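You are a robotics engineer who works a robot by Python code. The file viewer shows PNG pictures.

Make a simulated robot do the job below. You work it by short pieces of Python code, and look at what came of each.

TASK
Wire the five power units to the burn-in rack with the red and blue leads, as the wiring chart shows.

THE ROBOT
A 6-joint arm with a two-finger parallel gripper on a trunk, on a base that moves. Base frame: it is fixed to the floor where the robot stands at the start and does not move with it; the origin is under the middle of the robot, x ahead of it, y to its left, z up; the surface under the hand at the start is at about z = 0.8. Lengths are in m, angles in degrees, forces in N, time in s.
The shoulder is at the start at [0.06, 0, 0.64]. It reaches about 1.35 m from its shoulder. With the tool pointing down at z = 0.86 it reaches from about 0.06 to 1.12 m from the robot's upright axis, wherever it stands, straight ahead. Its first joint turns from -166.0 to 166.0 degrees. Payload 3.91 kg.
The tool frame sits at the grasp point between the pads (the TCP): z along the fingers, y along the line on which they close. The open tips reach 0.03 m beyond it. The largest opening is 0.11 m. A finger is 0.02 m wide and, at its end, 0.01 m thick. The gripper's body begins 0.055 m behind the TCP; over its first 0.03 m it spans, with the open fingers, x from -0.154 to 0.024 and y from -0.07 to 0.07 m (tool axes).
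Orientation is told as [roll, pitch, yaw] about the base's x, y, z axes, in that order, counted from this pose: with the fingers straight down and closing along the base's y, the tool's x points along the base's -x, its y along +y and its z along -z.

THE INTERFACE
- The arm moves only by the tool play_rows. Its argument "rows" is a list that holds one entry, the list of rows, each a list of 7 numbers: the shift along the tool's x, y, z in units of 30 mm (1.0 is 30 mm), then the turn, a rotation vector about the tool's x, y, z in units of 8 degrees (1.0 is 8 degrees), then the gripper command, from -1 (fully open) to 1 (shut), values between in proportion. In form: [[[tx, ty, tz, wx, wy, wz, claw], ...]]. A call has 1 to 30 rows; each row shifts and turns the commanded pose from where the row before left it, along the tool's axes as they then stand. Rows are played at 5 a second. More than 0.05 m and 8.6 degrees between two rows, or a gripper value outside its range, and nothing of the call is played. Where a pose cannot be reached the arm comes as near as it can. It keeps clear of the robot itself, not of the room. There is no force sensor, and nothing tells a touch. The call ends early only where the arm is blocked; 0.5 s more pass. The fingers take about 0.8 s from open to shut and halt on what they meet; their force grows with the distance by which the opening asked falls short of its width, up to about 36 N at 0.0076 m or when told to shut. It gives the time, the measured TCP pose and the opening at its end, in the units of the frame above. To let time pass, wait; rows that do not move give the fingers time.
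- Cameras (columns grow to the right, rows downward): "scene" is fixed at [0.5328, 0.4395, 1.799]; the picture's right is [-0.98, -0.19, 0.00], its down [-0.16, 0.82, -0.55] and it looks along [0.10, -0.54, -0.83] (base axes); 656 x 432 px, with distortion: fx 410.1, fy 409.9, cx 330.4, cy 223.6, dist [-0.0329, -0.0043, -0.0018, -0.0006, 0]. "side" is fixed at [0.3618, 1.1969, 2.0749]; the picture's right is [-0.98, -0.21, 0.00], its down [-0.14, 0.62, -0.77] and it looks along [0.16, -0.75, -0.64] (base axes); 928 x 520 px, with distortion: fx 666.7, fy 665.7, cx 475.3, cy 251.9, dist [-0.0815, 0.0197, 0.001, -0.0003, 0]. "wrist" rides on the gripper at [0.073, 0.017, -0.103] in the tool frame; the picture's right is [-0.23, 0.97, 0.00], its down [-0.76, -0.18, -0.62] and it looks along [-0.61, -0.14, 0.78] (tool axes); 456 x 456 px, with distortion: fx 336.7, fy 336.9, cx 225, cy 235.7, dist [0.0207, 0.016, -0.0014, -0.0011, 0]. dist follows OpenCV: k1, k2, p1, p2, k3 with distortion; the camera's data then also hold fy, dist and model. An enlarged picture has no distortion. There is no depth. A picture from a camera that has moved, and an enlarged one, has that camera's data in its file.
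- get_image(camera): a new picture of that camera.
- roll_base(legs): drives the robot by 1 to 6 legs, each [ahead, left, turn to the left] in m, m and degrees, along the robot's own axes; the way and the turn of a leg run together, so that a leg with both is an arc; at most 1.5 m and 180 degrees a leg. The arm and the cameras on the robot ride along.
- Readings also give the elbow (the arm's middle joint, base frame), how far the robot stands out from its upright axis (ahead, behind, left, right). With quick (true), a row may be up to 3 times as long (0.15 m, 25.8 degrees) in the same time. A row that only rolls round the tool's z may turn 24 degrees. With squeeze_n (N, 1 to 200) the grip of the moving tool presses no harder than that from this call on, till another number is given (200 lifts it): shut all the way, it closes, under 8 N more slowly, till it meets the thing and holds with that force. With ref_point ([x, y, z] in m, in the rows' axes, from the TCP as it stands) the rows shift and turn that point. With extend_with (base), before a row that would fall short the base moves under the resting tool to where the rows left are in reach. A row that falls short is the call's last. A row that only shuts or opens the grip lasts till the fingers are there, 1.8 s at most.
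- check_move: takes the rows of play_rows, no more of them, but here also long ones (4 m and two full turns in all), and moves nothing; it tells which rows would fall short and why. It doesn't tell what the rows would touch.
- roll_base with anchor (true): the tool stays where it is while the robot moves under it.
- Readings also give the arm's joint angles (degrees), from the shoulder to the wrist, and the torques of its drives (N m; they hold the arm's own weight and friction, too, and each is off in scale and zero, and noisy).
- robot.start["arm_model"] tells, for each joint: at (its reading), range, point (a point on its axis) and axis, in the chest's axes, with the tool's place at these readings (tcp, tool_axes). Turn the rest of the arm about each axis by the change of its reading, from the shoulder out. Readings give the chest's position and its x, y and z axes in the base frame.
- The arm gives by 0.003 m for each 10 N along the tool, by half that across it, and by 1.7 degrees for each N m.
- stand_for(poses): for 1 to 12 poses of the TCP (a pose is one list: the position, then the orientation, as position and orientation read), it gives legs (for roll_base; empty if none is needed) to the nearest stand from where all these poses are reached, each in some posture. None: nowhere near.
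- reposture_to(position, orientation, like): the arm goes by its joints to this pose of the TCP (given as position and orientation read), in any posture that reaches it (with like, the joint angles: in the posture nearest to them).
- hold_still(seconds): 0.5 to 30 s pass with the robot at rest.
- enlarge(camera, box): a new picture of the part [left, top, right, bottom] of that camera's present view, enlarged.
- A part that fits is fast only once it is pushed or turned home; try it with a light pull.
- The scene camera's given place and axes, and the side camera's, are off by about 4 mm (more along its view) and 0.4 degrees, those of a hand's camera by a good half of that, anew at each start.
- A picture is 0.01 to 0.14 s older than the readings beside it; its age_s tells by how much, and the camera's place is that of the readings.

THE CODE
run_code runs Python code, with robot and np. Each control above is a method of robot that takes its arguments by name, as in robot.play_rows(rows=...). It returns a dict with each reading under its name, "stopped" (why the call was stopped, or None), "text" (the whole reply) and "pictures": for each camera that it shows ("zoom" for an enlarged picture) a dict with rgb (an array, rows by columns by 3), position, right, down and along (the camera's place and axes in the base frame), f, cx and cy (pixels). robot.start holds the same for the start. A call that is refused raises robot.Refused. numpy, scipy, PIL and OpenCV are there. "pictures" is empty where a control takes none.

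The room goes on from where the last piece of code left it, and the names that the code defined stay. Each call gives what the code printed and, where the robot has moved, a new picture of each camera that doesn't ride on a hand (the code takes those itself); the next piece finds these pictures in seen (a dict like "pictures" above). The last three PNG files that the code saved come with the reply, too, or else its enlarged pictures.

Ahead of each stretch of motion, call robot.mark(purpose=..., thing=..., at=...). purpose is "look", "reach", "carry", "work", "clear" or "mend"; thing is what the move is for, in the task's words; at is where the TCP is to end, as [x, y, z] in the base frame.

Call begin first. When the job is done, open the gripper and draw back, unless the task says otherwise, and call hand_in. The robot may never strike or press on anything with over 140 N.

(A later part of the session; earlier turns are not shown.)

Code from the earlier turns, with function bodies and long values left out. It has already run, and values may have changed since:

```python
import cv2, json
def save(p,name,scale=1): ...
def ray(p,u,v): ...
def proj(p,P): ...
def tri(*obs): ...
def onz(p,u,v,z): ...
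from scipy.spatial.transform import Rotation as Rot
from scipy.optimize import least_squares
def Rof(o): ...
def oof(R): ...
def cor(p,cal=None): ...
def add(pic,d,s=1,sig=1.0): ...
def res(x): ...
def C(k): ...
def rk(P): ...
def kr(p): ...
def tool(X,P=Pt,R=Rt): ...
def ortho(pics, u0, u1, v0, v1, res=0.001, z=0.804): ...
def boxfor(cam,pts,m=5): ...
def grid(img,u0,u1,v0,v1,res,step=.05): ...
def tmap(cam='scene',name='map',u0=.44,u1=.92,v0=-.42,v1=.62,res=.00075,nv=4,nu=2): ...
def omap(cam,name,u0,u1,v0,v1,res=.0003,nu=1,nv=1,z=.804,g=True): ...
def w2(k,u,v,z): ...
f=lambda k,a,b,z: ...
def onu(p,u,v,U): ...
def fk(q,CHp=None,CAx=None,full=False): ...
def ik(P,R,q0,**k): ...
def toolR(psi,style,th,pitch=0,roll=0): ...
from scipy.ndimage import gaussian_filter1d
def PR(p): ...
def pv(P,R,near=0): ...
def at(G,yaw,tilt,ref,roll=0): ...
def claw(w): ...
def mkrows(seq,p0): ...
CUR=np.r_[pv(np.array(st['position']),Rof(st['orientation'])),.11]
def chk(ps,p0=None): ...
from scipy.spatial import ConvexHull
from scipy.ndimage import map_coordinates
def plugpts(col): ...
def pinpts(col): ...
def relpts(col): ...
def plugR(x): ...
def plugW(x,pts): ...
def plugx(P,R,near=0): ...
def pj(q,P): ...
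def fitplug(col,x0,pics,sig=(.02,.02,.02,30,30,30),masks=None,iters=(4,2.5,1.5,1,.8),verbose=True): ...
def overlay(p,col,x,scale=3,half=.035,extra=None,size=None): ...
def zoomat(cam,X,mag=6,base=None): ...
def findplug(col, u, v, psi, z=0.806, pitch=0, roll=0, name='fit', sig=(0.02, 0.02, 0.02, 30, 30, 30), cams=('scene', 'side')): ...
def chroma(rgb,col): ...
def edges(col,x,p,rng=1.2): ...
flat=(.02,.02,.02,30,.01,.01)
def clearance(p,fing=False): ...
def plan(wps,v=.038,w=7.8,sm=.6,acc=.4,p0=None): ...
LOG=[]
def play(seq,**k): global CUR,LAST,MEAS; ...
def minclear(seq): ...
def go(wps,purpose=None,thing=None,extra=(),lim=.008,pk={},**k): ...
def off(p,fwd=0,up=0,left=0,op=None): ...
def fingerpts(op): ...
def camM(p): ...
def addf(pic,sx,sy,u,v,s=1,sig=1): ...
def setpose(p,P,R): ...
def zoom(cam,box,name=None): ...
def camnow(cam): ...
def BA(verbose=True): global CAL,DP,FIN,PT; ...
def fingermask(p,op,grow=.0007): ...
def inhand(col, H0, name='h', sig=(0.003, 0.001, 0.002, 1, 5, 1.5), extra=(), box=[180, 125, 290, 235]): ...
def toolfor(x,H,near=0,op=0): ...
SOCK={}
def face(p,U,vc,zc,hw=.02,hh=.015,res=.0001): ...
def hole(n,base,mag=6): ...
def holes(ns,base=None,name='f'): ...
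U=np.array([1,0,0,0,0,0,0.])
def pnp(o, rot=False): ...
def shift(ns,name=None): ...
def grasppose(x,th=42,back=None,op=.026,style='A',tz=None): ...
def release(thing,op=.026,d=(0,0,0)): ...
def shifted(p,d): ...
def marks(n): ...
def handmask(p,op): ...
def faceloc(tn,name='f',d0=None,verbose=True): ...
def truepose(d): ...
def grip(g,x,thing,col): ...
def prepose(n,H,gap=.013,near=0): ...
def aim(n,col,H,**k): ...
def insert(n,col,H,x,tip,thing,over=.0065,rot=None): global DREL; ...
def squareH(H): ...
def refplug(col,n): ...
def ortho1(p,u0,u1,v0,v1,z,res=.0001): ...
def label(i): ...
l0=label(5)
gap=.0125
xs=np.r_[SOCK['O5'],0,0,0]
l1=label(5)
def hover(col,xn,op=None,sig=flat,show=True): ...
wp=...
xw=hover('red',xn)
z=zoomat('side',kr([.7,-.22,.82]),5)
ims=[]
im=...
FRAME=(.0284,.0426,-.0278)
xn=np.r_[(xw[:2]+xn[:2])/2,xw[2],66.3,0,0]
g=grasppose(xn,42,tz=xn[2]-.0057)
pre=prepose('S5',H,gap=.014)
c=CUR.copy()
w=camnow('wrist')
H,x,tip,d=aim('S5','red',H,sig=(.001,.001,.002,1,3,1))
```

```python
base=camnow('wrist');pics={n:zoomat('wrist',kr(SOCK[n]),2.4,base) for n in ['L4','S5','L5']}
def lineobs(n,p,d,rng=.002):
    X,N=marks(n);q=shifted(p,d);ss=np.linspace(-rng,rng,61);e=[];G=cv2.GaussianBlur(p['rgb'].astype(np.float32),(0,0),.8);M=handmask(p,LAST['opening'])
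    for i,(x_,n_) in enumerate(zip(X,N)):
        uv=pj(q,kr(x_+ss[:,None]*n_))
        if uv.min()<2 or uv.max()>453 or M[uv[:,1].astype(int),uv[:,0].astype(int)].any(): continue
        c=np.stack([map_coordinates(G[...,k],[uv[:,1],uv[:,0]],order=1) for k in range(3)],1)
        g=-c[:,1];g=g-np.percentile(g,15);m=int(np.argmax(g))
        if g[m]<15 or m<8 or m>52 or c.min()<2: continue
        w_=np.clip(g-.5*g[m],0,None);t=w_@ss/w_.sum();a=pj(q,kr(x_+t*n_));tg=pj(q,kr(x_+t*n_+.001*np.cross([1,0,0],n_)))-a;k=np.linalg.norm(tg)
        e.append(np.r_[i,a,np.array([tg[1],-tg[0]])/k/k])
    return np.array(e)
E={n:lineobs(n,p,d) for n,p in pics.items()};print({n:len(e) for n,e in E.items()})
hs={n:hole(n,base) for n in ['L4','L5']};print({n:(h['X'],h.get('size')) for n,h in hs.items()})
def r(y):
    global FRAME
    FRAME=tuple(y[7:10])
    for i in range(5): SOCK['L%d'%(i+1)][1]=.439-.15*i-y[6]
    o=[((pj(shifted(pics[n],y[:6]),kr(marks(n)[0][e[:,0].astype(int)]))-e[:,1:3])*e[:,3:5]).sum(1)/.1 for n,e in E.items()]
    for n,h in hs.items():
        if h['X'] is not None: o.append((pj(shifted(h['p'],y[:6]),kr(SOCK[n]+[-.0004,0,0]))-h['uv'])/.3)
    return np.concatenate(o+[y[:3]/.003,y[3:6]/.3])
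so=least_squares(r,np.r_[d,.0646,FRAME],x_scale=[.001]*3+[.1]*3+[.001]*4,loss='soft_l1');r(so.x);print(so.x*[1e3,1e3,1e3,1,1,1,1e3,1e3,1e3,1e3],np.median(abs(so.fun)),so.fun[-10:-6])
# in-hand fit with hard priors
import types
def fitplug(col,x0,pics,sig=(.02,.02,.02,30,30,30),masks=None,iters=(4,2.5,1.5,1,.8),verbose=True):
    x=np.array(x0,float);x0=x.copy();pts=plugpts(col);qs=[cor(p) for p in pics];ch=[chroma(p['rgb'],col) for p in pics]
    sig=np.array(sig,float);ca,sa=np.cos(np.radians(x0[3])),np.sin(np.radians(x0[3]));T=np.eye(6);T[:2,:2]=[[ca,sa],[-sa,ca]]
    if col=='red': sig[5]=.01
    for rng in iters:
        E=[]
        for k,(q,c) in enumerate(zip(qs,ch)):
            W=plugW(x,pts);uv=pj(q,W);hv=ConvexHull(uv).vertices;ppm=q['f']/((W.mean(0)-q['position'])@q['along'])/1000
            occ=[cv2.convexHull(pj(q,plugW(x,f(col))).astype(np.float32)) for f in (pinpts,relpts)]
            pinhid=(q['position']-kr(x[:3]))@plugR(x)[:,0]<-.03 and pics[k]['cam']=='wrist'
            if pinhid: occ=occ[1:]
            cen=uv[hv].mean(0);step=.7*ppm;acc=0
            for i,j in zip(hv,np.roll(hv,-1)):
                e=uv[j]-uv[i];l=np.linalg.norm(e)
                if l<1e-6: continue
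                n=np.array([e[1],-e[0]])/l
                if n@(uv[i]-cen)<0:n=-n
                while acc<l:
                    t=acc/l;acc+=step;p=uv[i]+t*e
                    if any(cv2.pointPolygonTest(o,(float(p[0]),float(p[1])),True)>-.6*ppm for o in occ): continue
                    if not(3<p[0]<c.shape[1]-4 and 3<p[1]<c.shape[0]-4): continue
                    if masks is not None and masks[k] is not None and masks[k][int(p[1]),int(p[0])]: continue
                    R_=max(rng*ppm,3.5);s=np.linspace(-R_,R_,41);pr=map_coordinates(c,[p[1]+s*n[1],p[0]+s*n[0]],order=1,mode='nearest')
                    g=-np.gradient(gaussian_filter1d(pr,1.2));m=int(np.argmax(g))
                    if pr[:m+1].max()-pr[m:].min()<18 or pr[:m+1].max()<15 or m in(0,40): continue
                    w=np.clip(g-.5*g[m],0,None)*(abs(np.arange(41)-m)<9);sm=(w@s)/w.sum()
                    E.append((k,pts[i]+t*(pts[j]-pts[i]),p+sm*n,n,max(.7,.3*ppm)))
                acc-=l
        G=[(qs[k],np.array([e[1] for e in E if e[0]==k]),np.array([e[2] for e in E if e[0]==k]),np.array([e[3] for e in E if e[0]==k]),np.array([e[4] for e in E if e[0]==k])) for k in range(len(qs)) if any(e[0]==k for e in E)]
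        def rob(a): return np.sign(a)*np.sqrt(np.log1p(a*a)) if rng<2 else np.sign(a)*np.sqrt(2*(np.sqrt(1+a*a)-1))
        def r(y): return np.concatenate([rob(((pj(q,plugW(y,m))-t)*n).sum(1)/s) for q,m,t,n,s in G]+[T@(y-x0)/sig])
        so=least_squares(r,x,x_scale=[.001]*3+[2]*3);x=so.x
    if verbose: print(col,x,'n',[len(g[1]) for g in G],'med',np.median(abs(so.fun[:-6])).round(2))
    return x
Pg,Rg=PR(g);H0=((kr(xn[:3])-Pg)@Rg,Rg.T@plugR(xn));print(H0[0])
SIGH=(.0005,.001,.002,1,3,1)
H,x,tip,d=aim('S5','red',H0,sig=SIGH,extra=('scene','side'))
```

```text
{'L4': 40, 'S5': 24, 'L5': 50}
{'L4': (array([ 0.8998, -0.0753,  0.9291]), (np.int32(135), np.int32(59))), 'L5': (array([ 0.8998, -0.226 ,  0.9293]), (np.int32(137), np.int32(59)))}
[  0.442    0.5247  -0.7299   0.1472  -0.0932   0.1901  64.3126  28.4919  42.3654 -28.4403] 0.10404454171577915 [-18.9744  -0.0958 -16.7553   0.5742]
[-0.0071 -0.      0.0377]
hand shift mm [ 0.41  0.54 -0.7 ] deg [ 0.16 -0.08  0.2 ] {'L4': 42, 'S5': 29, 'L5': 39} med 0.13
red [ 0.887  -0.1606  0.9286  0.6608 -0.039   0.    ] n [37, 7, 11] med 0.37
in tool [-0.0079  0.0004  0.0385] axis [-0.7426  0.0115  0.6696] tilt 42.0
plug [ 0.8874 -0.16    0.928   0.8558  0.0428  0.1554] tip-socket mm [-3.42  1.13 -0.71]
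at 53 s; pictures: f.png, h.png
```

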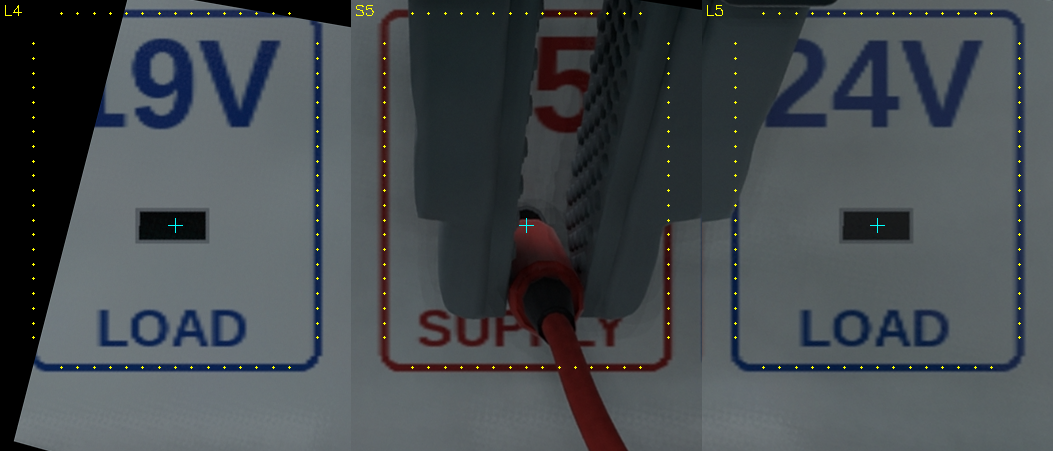

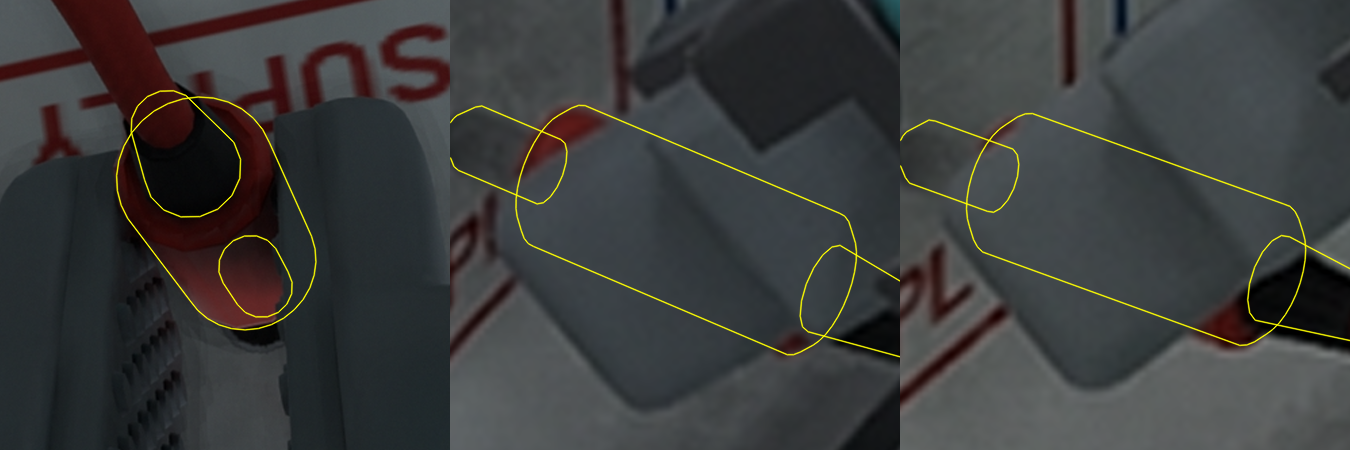

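```python
_marks0=marks
def marks(n):
    X,N=_marks0(n)
    if n[0] in 'SL': X=X+[0,-.0006,0]
    return X,N
FRAME=(.0286,.04237,-.02844)
for i in range(5): SOCK['L%d'%(i+1)][1]=.439-.15*i-.0644
def insert(n,col,H,x,tip,thing,over=.0065,rot=None,**k):
    gap=SOCK[n][0]-x[0];e=SOCK[n]-tip;c=CUR.copy()
    if rot is not None:
        P,R=PR(c);T=P+R@(H[0]+H[1][:,0]*.009);dR=Rot.from_rotvec(kr(np.radians(rot))).as_matrix();c[:6]=pv(T+dR@(P-T),dR@R,c[3])
    c[1:3]+=e[1:]
    a=gap-.009;st_=[max(a-.002,0)*.6] if (np.hypot(*e[1:])>.0005 or rot is not None) else []
    st_+=list(np.linspace(a+.0005,gap,4))
    robot.mark(purpose='work',thing=thing,at=[float(a) for a in kr((c+U*gap)[:3])])
    play([c+U*a for a in st_]);lag=CUR[0]-MEAS[0];print('lag',round(lag*1e3,1),'torque',LOG[-1][4][5],'before',LOG[-2][4][5])
    if lag>.0063: print('NOT IN');return False
    play([c+U*(gap+over*k_) for k_ in(.4,.75,1)]);print('torque',LOG[-1][4][5])
    H2,x2,tip2,d=aim(n,col,H,name=None,sig=SIGH);g2=SOCK[n][0]-x2[0];print('gap at push %.1f'%(g2*1e3))
    if g2>.0013: print('NOT HOME');return False
    c=CUR.copy();b=d[0]-.0014;lat=np.r_[0,d[1:3]*.5,0,0,0,0]
    play([c+U*b*.55+lat*.5,c+U*b+lat]);print('torque',LOG[-1][4][5])
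    d3=faceloc(n);slip=(CUR[0]+d3[0])-(c[0]+d[0]);print('hand moved %.1f, held back by %.1f'%(slip*1e3,d3[0]*1e3))
    global DREL;DREL=d3[:3]*[.8,.5,.5]
    return slip>-.0007
H,x,tip,d=aim('S5','red',H0,sig=SIGH,extra=('scene','side'),name=None)
ok=insert('S5','red',H,x,tip,'push red plug into supply S5');print(ok)
xn,im,_=findplug('blue',.703,-.018,72,sig=flat,name='a')
```

```text
hand shift mm [ 0.44 -0.24 -0.71] deg [ 0.15 -0.08  0.19] {'L4': 42, 'S5': 30, 'L5': 36} med 0.14
red [ 0.8869 -0.1606  0.9287  0.6877 -0.0315  0.    ] n [36, 7, 10] med 0.33
in tool [-0.0079  0.0004  0.0385] axis [-0.7427  0.012   0.6695] tilt 42.0
plug [ 0.8874 -0.1608  0.928   0.8822  0.049   0.1526] tip-socket mm [-3.44  0.37 -0.69]
t 54.3 meas [ 0.8633 -0.1618  0.9535  0.0535 41.7002  0.1493] err mm [-4.4 -0.5  0.8] deg [ 0.05 -0.3   0.15] open 0.0102 q [36.0, 10.5, 0.0, 95.4, 18.3, 34.6, -26.7]
lag 4.4 torque -2.45 before -1.08
t 55.1 meas [ 0.8667 -0.1626  0.9533  0.0535 41.7002  0.1493] err mm [-7.5 -1.2  0.6] deg [ 0.05 -0.3   0.15] open 0.0102 q [35.9, 10.9, 0.0, 94.8, 18.0, 34.8, -26.4]
torque -3.26
hand shift mm [-5.71  0.04 -0.13] deg [-0.08  0.4  -0.26] {'L4': 34, 'S5': 37, 'L5': 30} med 0.27
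red [ 0.9059 -0.1612  0.9291  0.1976 -0.2599  0.    ] n [37] med 0.22
in tool [-0.0078  0.0001  0.0387] axis [-0.7401  0.0034  0.6725] tilt 42.3
plug [ 0.9002 -0.1613  0.9288 -0.0593 -0.6611 -0.0828] tip-socket mm [ 9.43 -0.36 -0.04]
gap at push -0.4
t 55.9 meas [ 0.8664 -0.1626  0.9529 -0.0446 42.4002  0.1477] err mm [-0.7 -1.2  0.3] deg [-0.04  0.4   0.15] open 0.0102 q [35.9, 10.6, 0.0, 95.4, 18.7, 33.8, -27.1]
torque -0.06
hand shift mm [ 1.4  -0.01 -0.27] deg [-0.08  0.02 -0.18] {'L4': 35, 'S5': 38, 'L5': 32} med 0.21
hand moved 0.0, held back by 1.4
True
blue [ 0.7071 -0.0019  0.8043 71.6633 -0.0003 -0.0001] n [93, 90] med 0.19
at 56 s; pictures: scene, side, f.png, a.png
```

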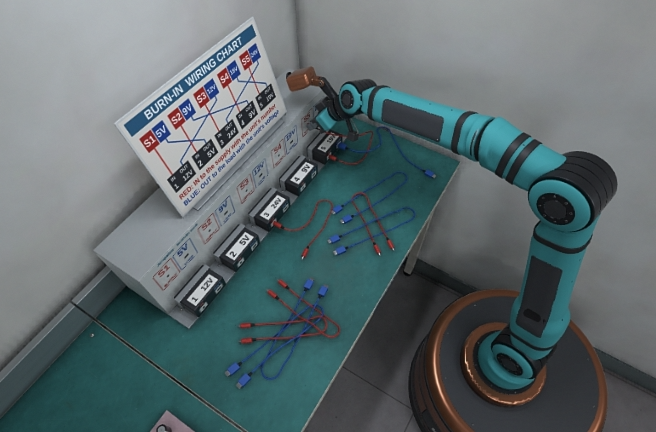

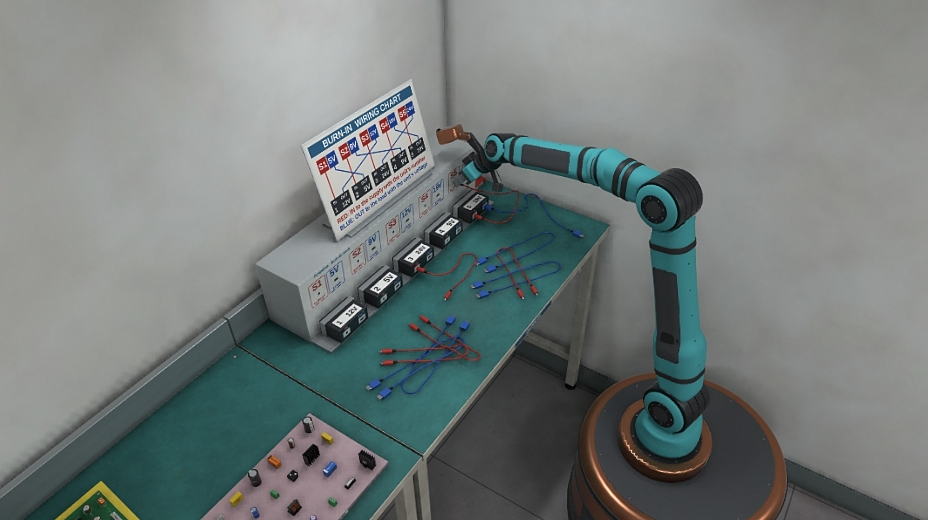

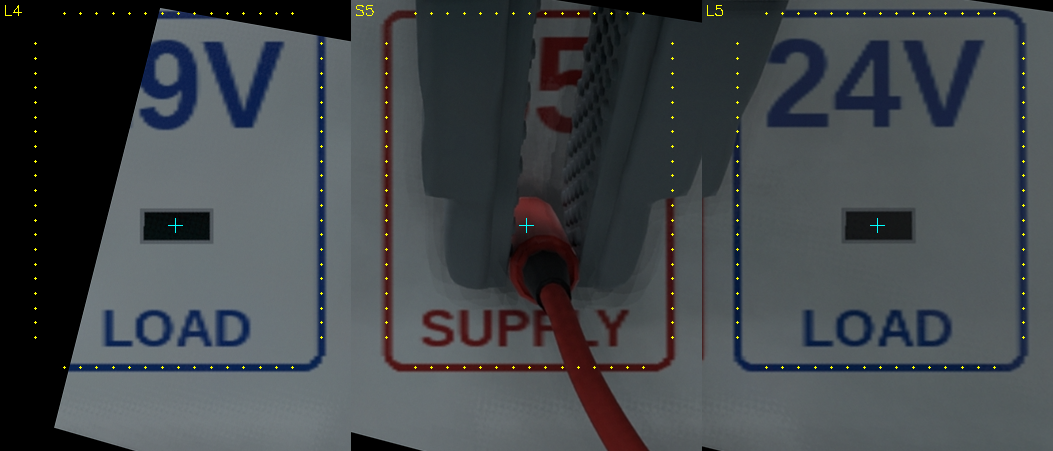

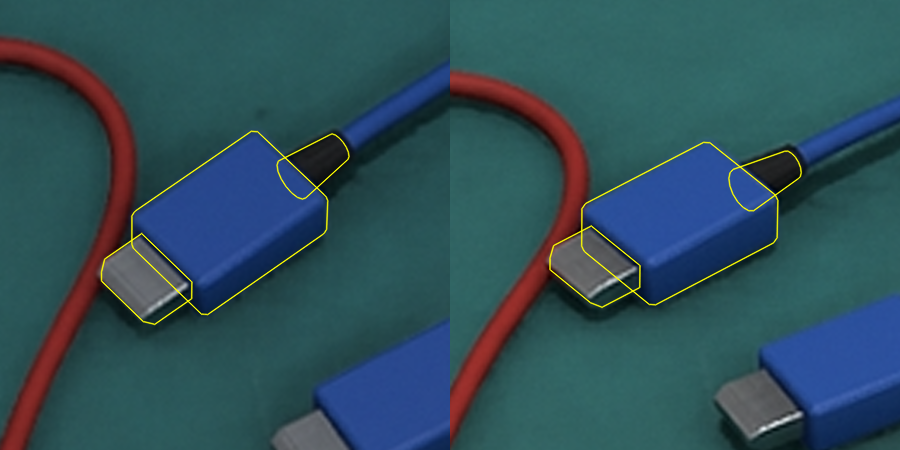

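```python
xn,im,_=findplug('red',.703,.16,100,sig=flat,name=None)
g=grasppose(xn,42);print(g)
release('red plug in supply S5',d=DREL);c=CUR.copy()
wp=[off(c,-.022,.03),np.r_[.75,-.02,.97,40,42,0,.026],off(g,-.015,.06),off(g,-.008,.02)]
r=go(wp,'reach','free end of red lead 3',w=8.3,sm=1.2)
xw=hover('red',xn)
z=zoomat('side',kr([.76,-.2,.86]),5);save(z,'b.png');z=zoomat('scene',kr([.76,-.2,.86]),4);save(z,'a.png',1.4)
```

```text
red [  0.7005   0.1739   0.8047 100.9156   0.      -0.    ] n [82, 75] med 0.11
[  0.7063   0.144    0.8285 100.9156  42.       0.       0.026 ]
t 56.6 meas [ 0.8653 -0.1616  0.9519  0.1864 42.1002 -0.1484] err mm [-3.  -0.3 -0.6] deg [ 0.19  0.1  -0.15] open 0.0263 q [35.8, 10.6, 0.0, 95.4, 18.2, 34.1, -26.7]
15 rows {'table': 0.062, 'wall': 0.17, 'units': 0.045, 'rack': 0.05, 'chart': 0.034} {'table': 0.0195, 'units': 0.0627, 'rack': 0.0132}
t 60.2 meas [  0.707    0.1358   0.8481 100.9186  42.3004  -0.2219] err mm [-0.8 -0.4 -0.4] deg [ 0.    0.3  -0.22] open 0.0263 q [22.5, 11.5, 0.0, 105.5, 42.2, 78.0, -117.8]
red [  0.7011   0.1747   0.8046 100.6562  -0.0001   0.    ] n [70] med 0.24
at 60 s; pictures: scene, side, h.png, b.png, a.png
```

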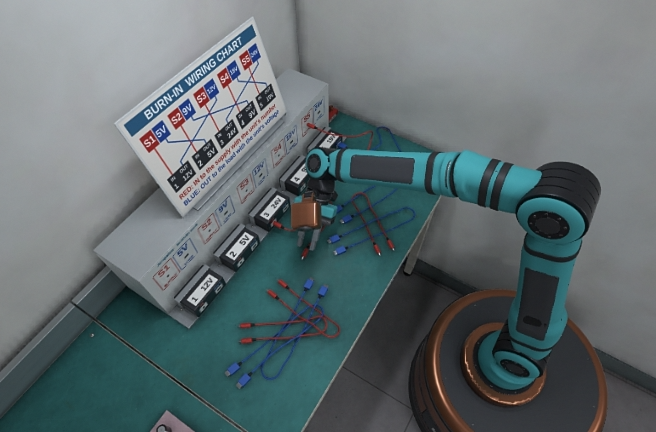

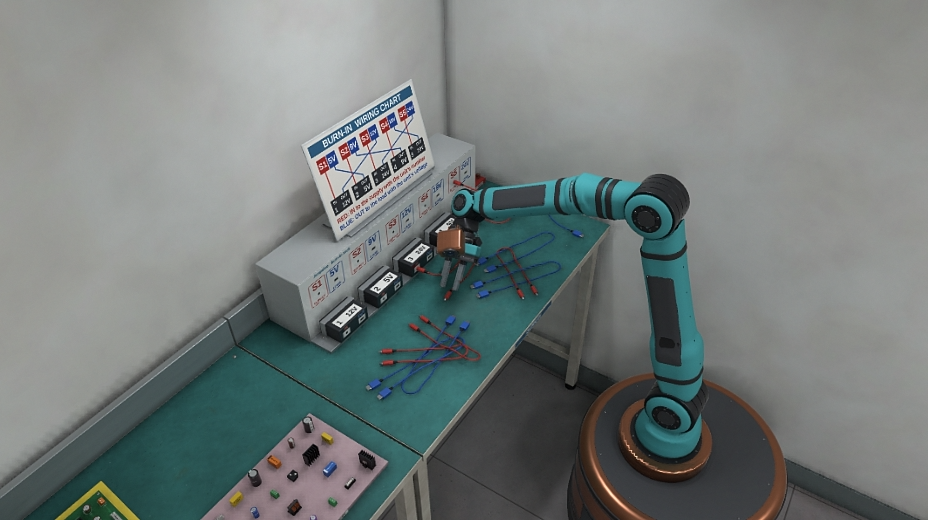

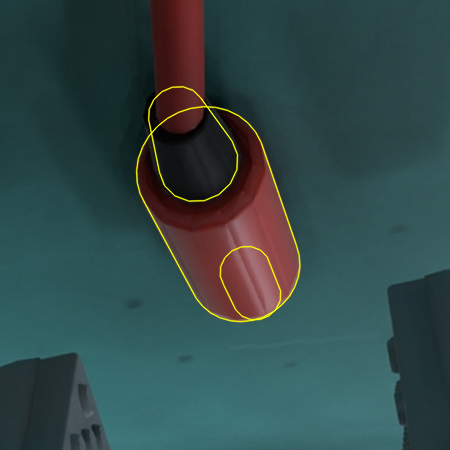

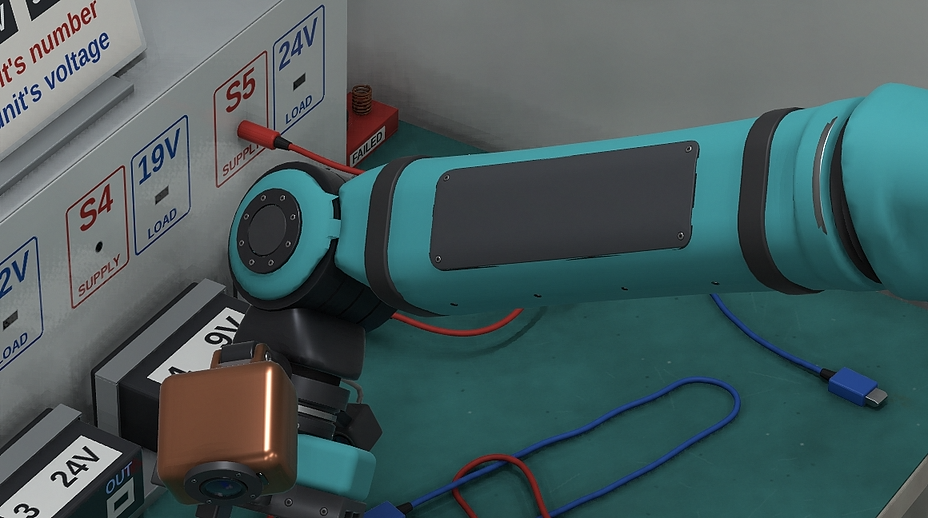

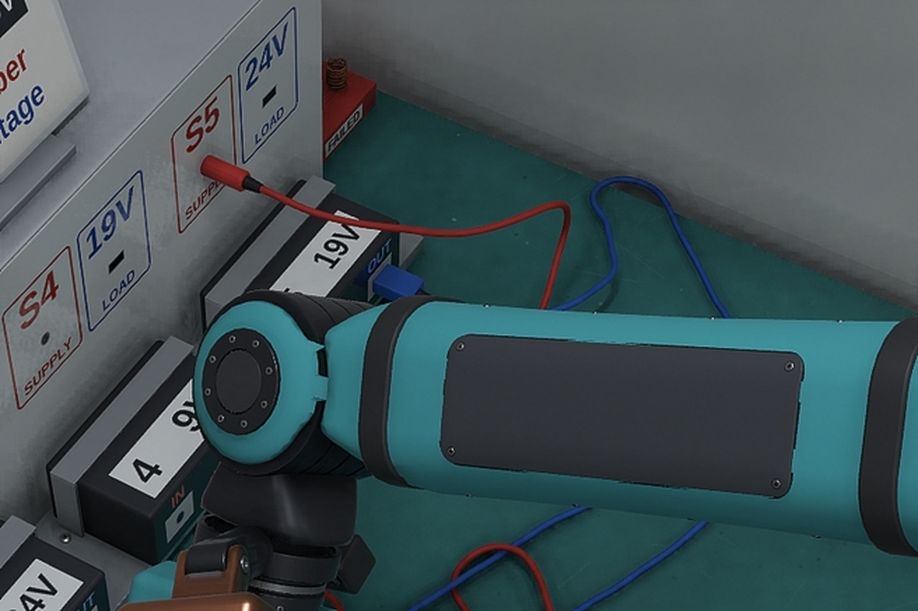

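```python
def pickA(col,xf,xw,thing,th=42):
    d=np.array([np.cos(np.radians(xw[3])),np.sin(np.radians(xw[3]))]);a=(xf[:2]-xw[:2])@d*.6
    x=np.r_[xw[:2]+a*d,xw[2]-a*.45,(xw[3]+xf[3])/2,0,0]
    g=grasppose(x,th,tz=x[2]-(.0057 if col=='red' else .0046),op=CUR[6]);H=grip(g,x,thing,col)
    assert (.009<LAST['opening']<.012) if col=='red' else (.015<LAST['opening']<.019)
    return squareH(H)
H=pickA('red',xn,xw,'free end of red lead 3')
pre=prepose('S3',H,gap=.0135);c=CUR.copy()
r=go([off(c,.005,.035),np.r_[.745,.205,.93,45,42,0,0],pre+[-.035,.015,0,3,0,0,0],pre],'carry','red lead to supply S3',v=.028,w=8.3,sm=1.2)
H,x,tip,d=aim('S3','red',H,sig=SIGH,extra=('scene','side'))
```

```text
({'table': 0.041, 'wall': 0.319, 'units': 0.039, 'rack': 0.101, 'chart': 0.106}, {'table': -0.001, 'units': 0.0762, 'rack': 0.1512})
t 61.8 meas [  0.7055   0.1432   0.8296 100.9864  42.1002  -0.1484] err mm [-1.4 -1.1  1.6] deg [ 0.2   0.1  -0.15] open 0.0103 q [21.8, 12.2, 0.0, 106.8, 42.5, 76.1, -118.7]
15 rows {'table': 0.052, 'wall': 0.328, 'units': 0.046, 'rack': 0.052, 'chart': 0.033} {'table': 0.0098, 'units': 0.049, 'rack': 0.0157}
t 65.3 meas [ 0.8532  0.1394  0.9536  0.1534 42.1    -0.0742] err mm [-2.6  0.4  1.6] deg [ 0.15  0.1  -0.07] open 0.0103 q [10.5, 8.0, 0.0, 98.7, -12.8, 32.0, 18.4]
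hand shift mm [-2.41  0.82 -0.29] deg [-0.07 -0.05  0.21] {'L2': 43, 'S3': 25, 'L3': 50} med 0.19
red [0.8857 0.1395 0.9289 0.3575 1.9468 0.    ] n [34, 7, 8] med 0.57
in tool [-0.0068  0.0005  0.0371] axis [-0.7654  0.0062  0.6435] tilt 40.1
plug [ 0.8832  0.1404  0.9287  0.5701  1.9961 -0.0748] tip-socket mm [-7.56  1.48  0.28]
at 65 s; pictures: scene, side, f.png, h.png
```

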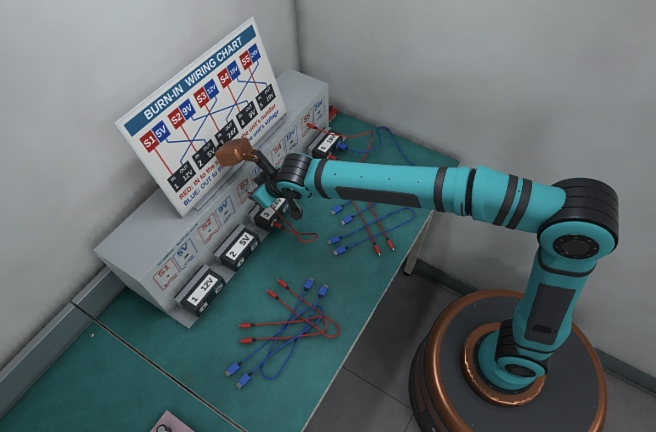

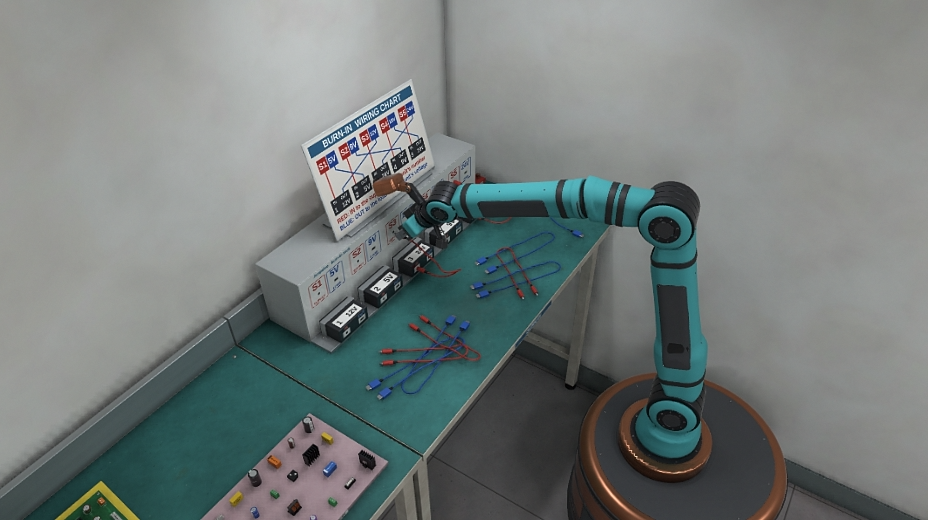

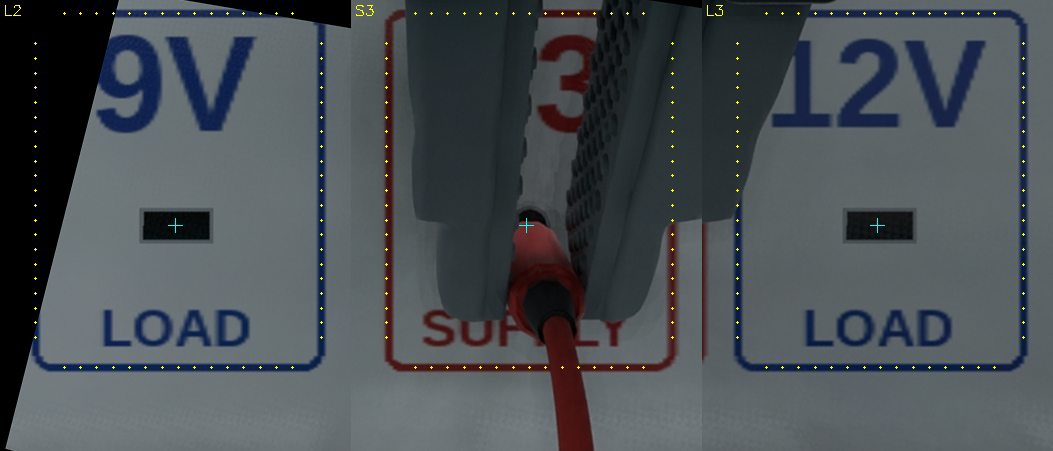

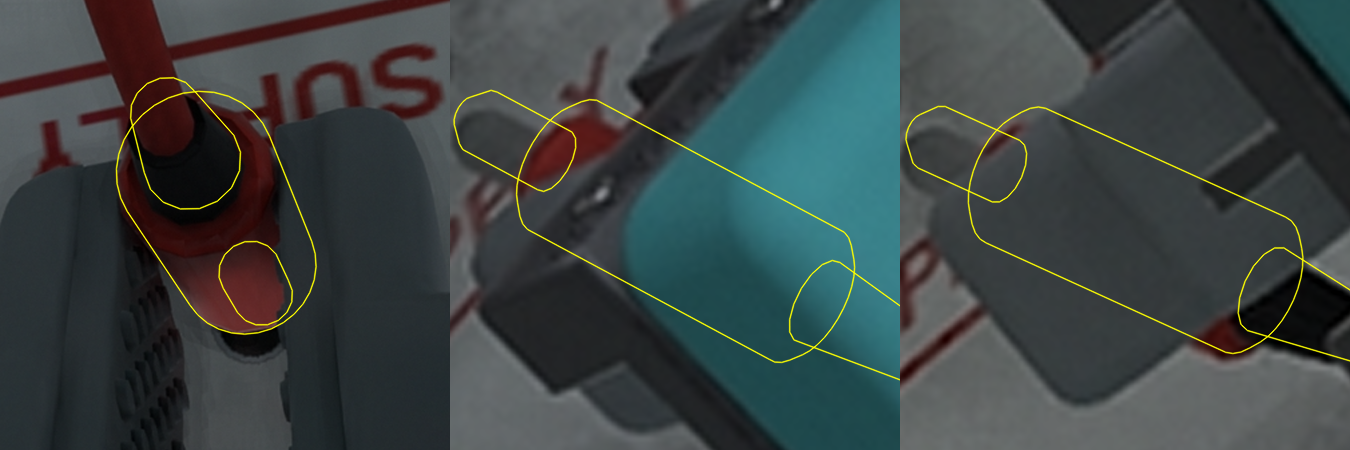

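```python
for i in range(5): SOCK['S%d'%(i+1)][1]=.4386-.15*i
def marks(n):
    X,N=_marks0(n)
    if n[0] in 'SL': X=X+[0,-.0006 if n[0]=='L' else -.0002,0]
    return X,N
tip[2]-=.0003
ok=insert('S3','red',H,x,tip,'push red plug into supply S3');print(ok)
xn,im,_=findplug('blue',.657,.078,60,sig=flat,name='a')
```

```text
t 66.8 meas [ 0.8679  0.1367  0.9528  0.0872 41.8002 -0.1491] err mm [-4.5 -0.4  0.8] deg [ 0.09 -0.2  -0.15] open 0.0103 q [10.9, 9.5, 0.0, 96.7, -11.8, 32.9, 17.1]
lag 4.5 torque -2.43 before -1.14
t 67.7 meas [ 0.8683  0.1378  0.9541  0.0551 40.8    -0.0757] err mm [-10.6   0.7   2.1] deg [ 0.06 -1.2  -0.08] open 0.0103 q [10.9, 9.9, 0.0, 96.0, -11.4, 34.1, 16.7]
torque -6.1
hand shift mm [-10.53   1.16   0.52] deg [-0.16  1.15  0.05] {'L2': 33, 'S3': 37, 'L3': 51} med 0.21
red [ 0.9088  0.1374  0.9293 -0.1097  0.7249  0.    ] n [37] med 0.24
in tool [-0.0071  0.0003  0.037 ] axis [-0.7515 -0.0019  0.6597] tilt 41.3
plug [ 0.8983  0.1386  0.9292 -0.0562 -0.4272 -0.1611] tip-socket mm [ 7.53 -0.04  0.43]
gap at push 1.5
NOT HOME
False
blue [ 0.6619  0.0921  0.8039 55.8534  0.0001  0.0001] n [94, 92] med 0.17
at 68 s; pictures: scene, side, f.png, a.png
```

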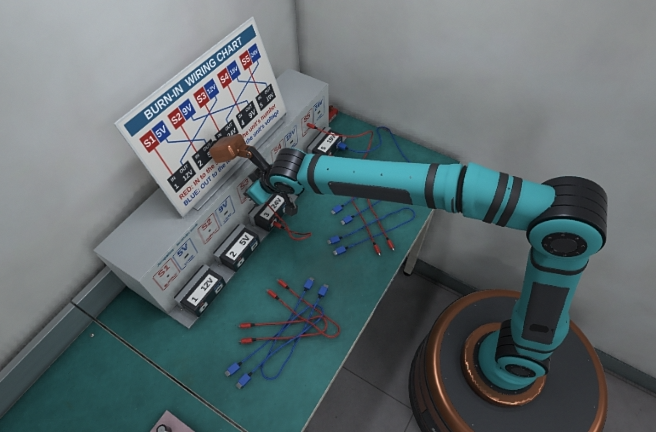

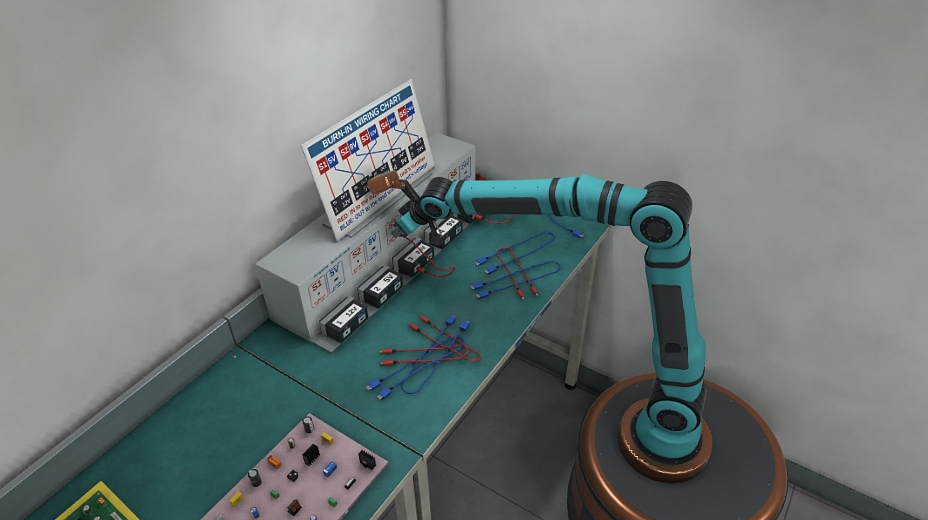

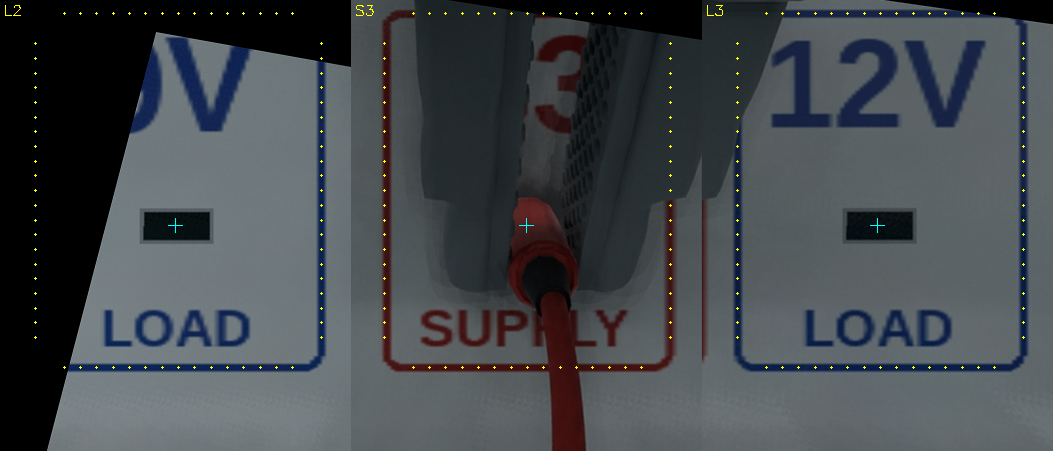

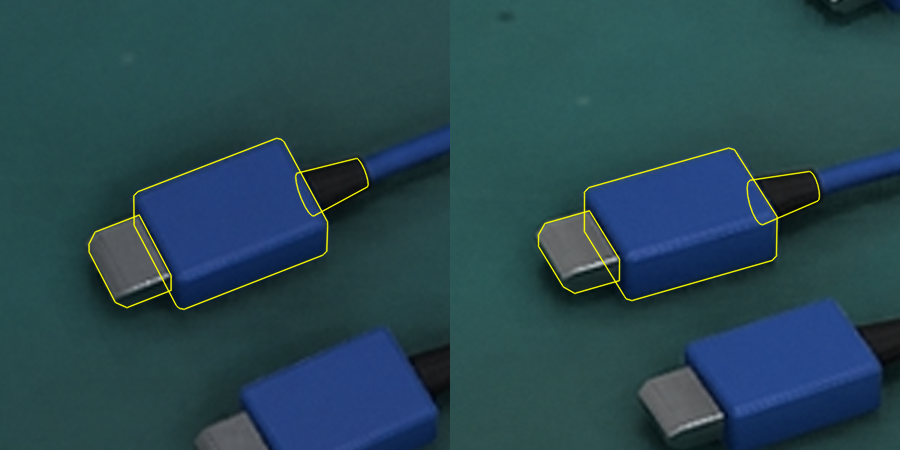

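```python
def pulltest(n,d):
    c=CUR.copy();b=d[0]-.0014;lat=np.r_[0,d[1:3]*.5,0,0,0,0]
    play([c+U*b*.55+lat*.5,c+U*b+lat]);print('torque',LOG[-1][4][5])
    d3=faceloc(n);slip=(CUR[0]+d3[0])-(c[0]+d[0]);print('hand moved %.1f, held back by %.1f'%(slip*1e3,d3[0]*1e3))
    global DREL;DREL=d3[:3]*[.8,.5,.5]
    return slip>-.0007
SIGH=(.00025,.001,.002,1,2,1)
def insert(n,col,H,x,tip,d,thing,over=.0068,rot=None,**k):
    gap=SOCK[n][0]-x[0];e=SOCK[n]-tip;c=CUR.copy();flush=gap+d[0]*.8
    if rot is not None:
        P,R=PR(c);T=P+R@(H[0]+H[1][:,0]*.009);dR=Rot.from_rotvec(kr(np.radians(rot))).as_matrix();c[:6]=pv(T+dR@(P-T),dR@R,c[3])
    c[1:3]+=e[1:]
    a=flush-.009;st_=[max(a-.002,0)*.6] if (np.hypot(*e[1:])>.0005 or rot is not None) else []
    st_+=list(np.linspace(a+.0005,flush,4))
    robot.mark(purpose='work',thing=thing,at=[float(a) for a in kr((c+U*flush)[:3])])
    play([c+U*a for a in st_]);lag=CUR[0]-MEAS[0];print('lag',round(lag*1e3,1),'torque',LOG[-1][4][5],'before',LOG[-2][4][5])
    if lag>.0066: print('NOT IN');return False
    play([c+U*(flush+over*k_) for k_ in(.4,.75,1)]);print('torque',LOG[-1][4][5])
    H2,x2,tip2,d=aim(n,col,H,name=None,sig=SIGH);g2=SOCK[n][0]-x2[0];print('gap at push %.1f'%(g2*1e3))
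    global DPUSH;DPUSH=d
    if g2>.0015: print('NOT HOME');return False
    return pulltest(n,d)
print(pulltest('S3',np.array([-.01053,.00116,.0003])))
xs=np.r_[SOCK['S3'],0,0,0]
save(np.hstack([overlay(zoomat(c_,kr(xs[:3])),'red',xs,half=.032,size=500) for c_ in ['scene','side']]),'a.png')
m=tmap()
```

```text
t 68.4 meas [ 0.8674  0.1374  0.9522  0.0532 42.3    -0.074 ] err mm [ 0.5 -0.3  0. ] deg [ 0.05  0.3  -0.07] open 0.0103 q [10.8, 9.2, 0.0, 97.2, -12.3, 31.9, 17.6]
torque 0.71
hand shift mm [ 1.22  0.53 -0.69] deg [-0.1  -0.56  0.25] {'L2': 35, 'S3': 40, 'L3': 55} med 0.23
hand moved -0.2, held back by 1.2
True
at 69 s; pictures: scene, side, f.png, a.png, map.png
```

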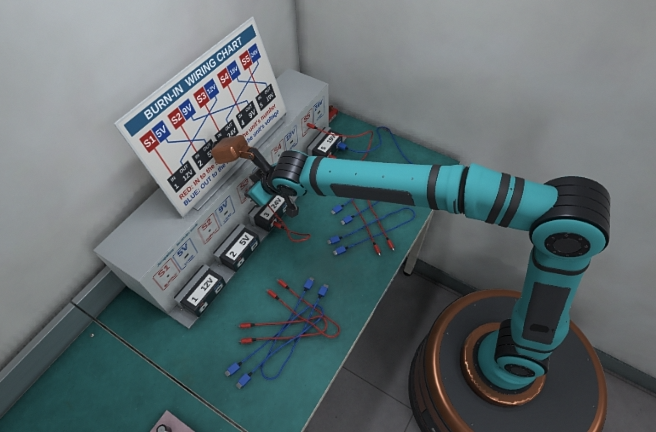

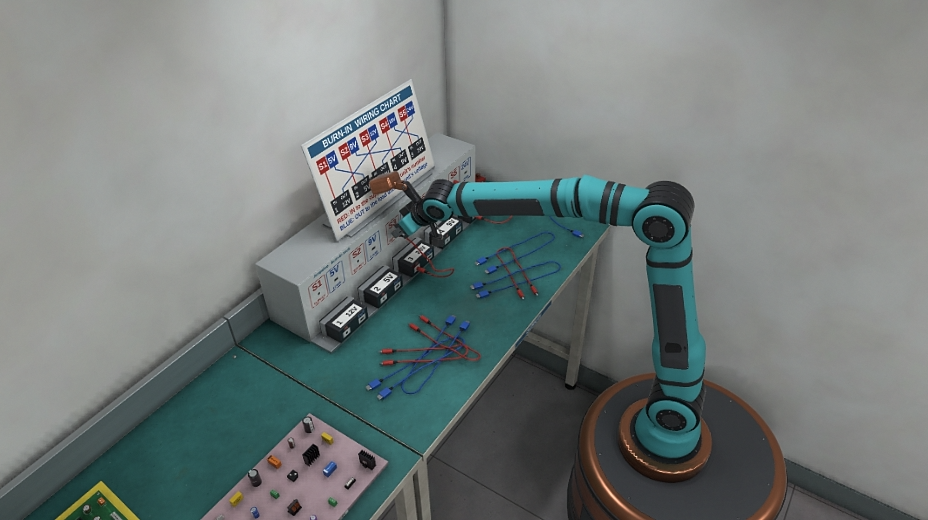

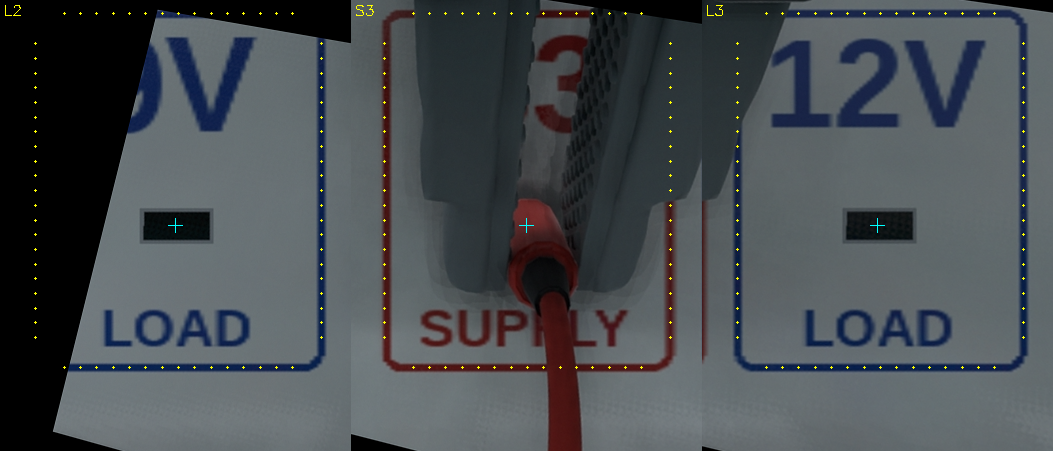

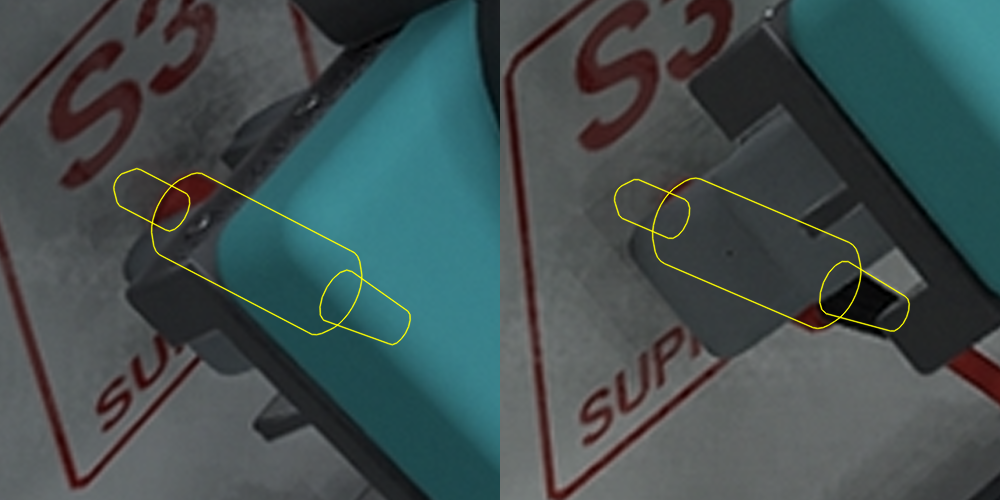

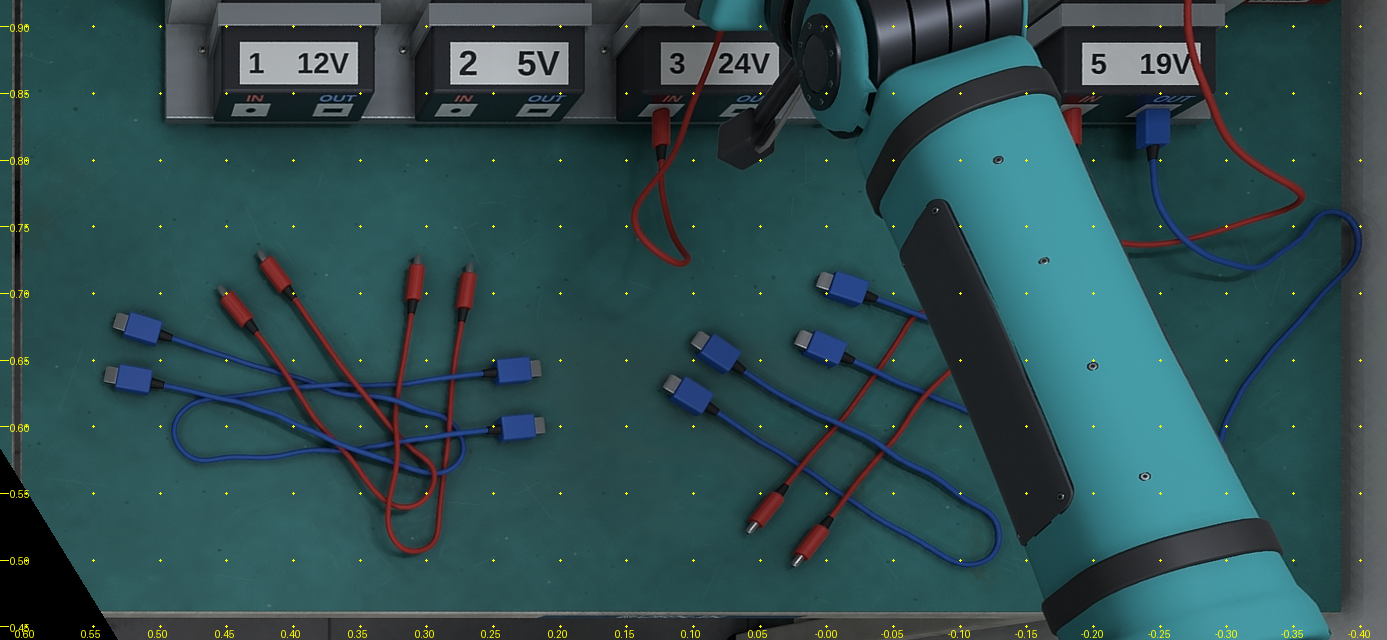

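```python
xn,im,_=findplug('blue',.655,.081,56,sig=flat,name=None)
g=grasppose(xn,42,op=.03);print(g)
release('red plug in supply S3',d=DREL);c=CUR.copy()
wp=[off(c,-.022,.03),np.r_[.72,.07,.97,35,42,0,.03],off(g,-.012,.06),off(g,-.008,.02)]
r=go(wp,'reach','blue lead for unit 3',w=8.3,sm=1.2)
xw=hover('blue',xn)
def seated(ns,name='seat',size=330):
    rows=[]
    for n in ns:
        col='red' if n[0] in 'IS' else 'blue';xs=np.r_[SOCK[n],0,0,0]
        rows.append(np.vstack([overlay(zoomat(c_,kr(xs[:3])),col,xs,half=.03,size=size) for c_ in ['scene','side']]))
    save(np.hstack(rows),name+'.png')
seated(['S3','S5','O5'])
```

```text
blue [ 0.6619  0.0922  0.804  55.8169  0.      0.0001] n [94, 92] med 0.19
[ 0.6448  0.0669  0.8285 55.8169 42.      0.      0.03  ]
t 69.3 meas [ 0.8655  0.137   0.9515  0.1874 42.      0.0743] err mm [-2.4 -1.  -0.3] deg [0.19 0.   0.07] open 0.0264 q [10.9, 9.2, 0.0, 97.2, -11.6, 32.3, 17.0]
10 rows {'table': 0.062, 'wall': 0.262, 'units': 0.116, 'rack': 0.052, 'chart': 0.034} {'table': 0.0195, 'units': 0.0738, 'rack': 0.0154}
t 71.8 meas [ 0.638   0.0591  0.847  55.8856 42.4002 -0.1477] err mm [-2.3 -1.3 -1.5] deg [ 0.07  0.4  -0.15] open 0.0304 q [29.2, -3.5, 0.0, 123.4, 51.0, 51.5, -94.7]
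blue [ 0.6634  0.093   0.8049 55.6327  0.      0.0001] n [94] med 0.11
at 72 s; pictures: scene, side, h.png, seat.png
```

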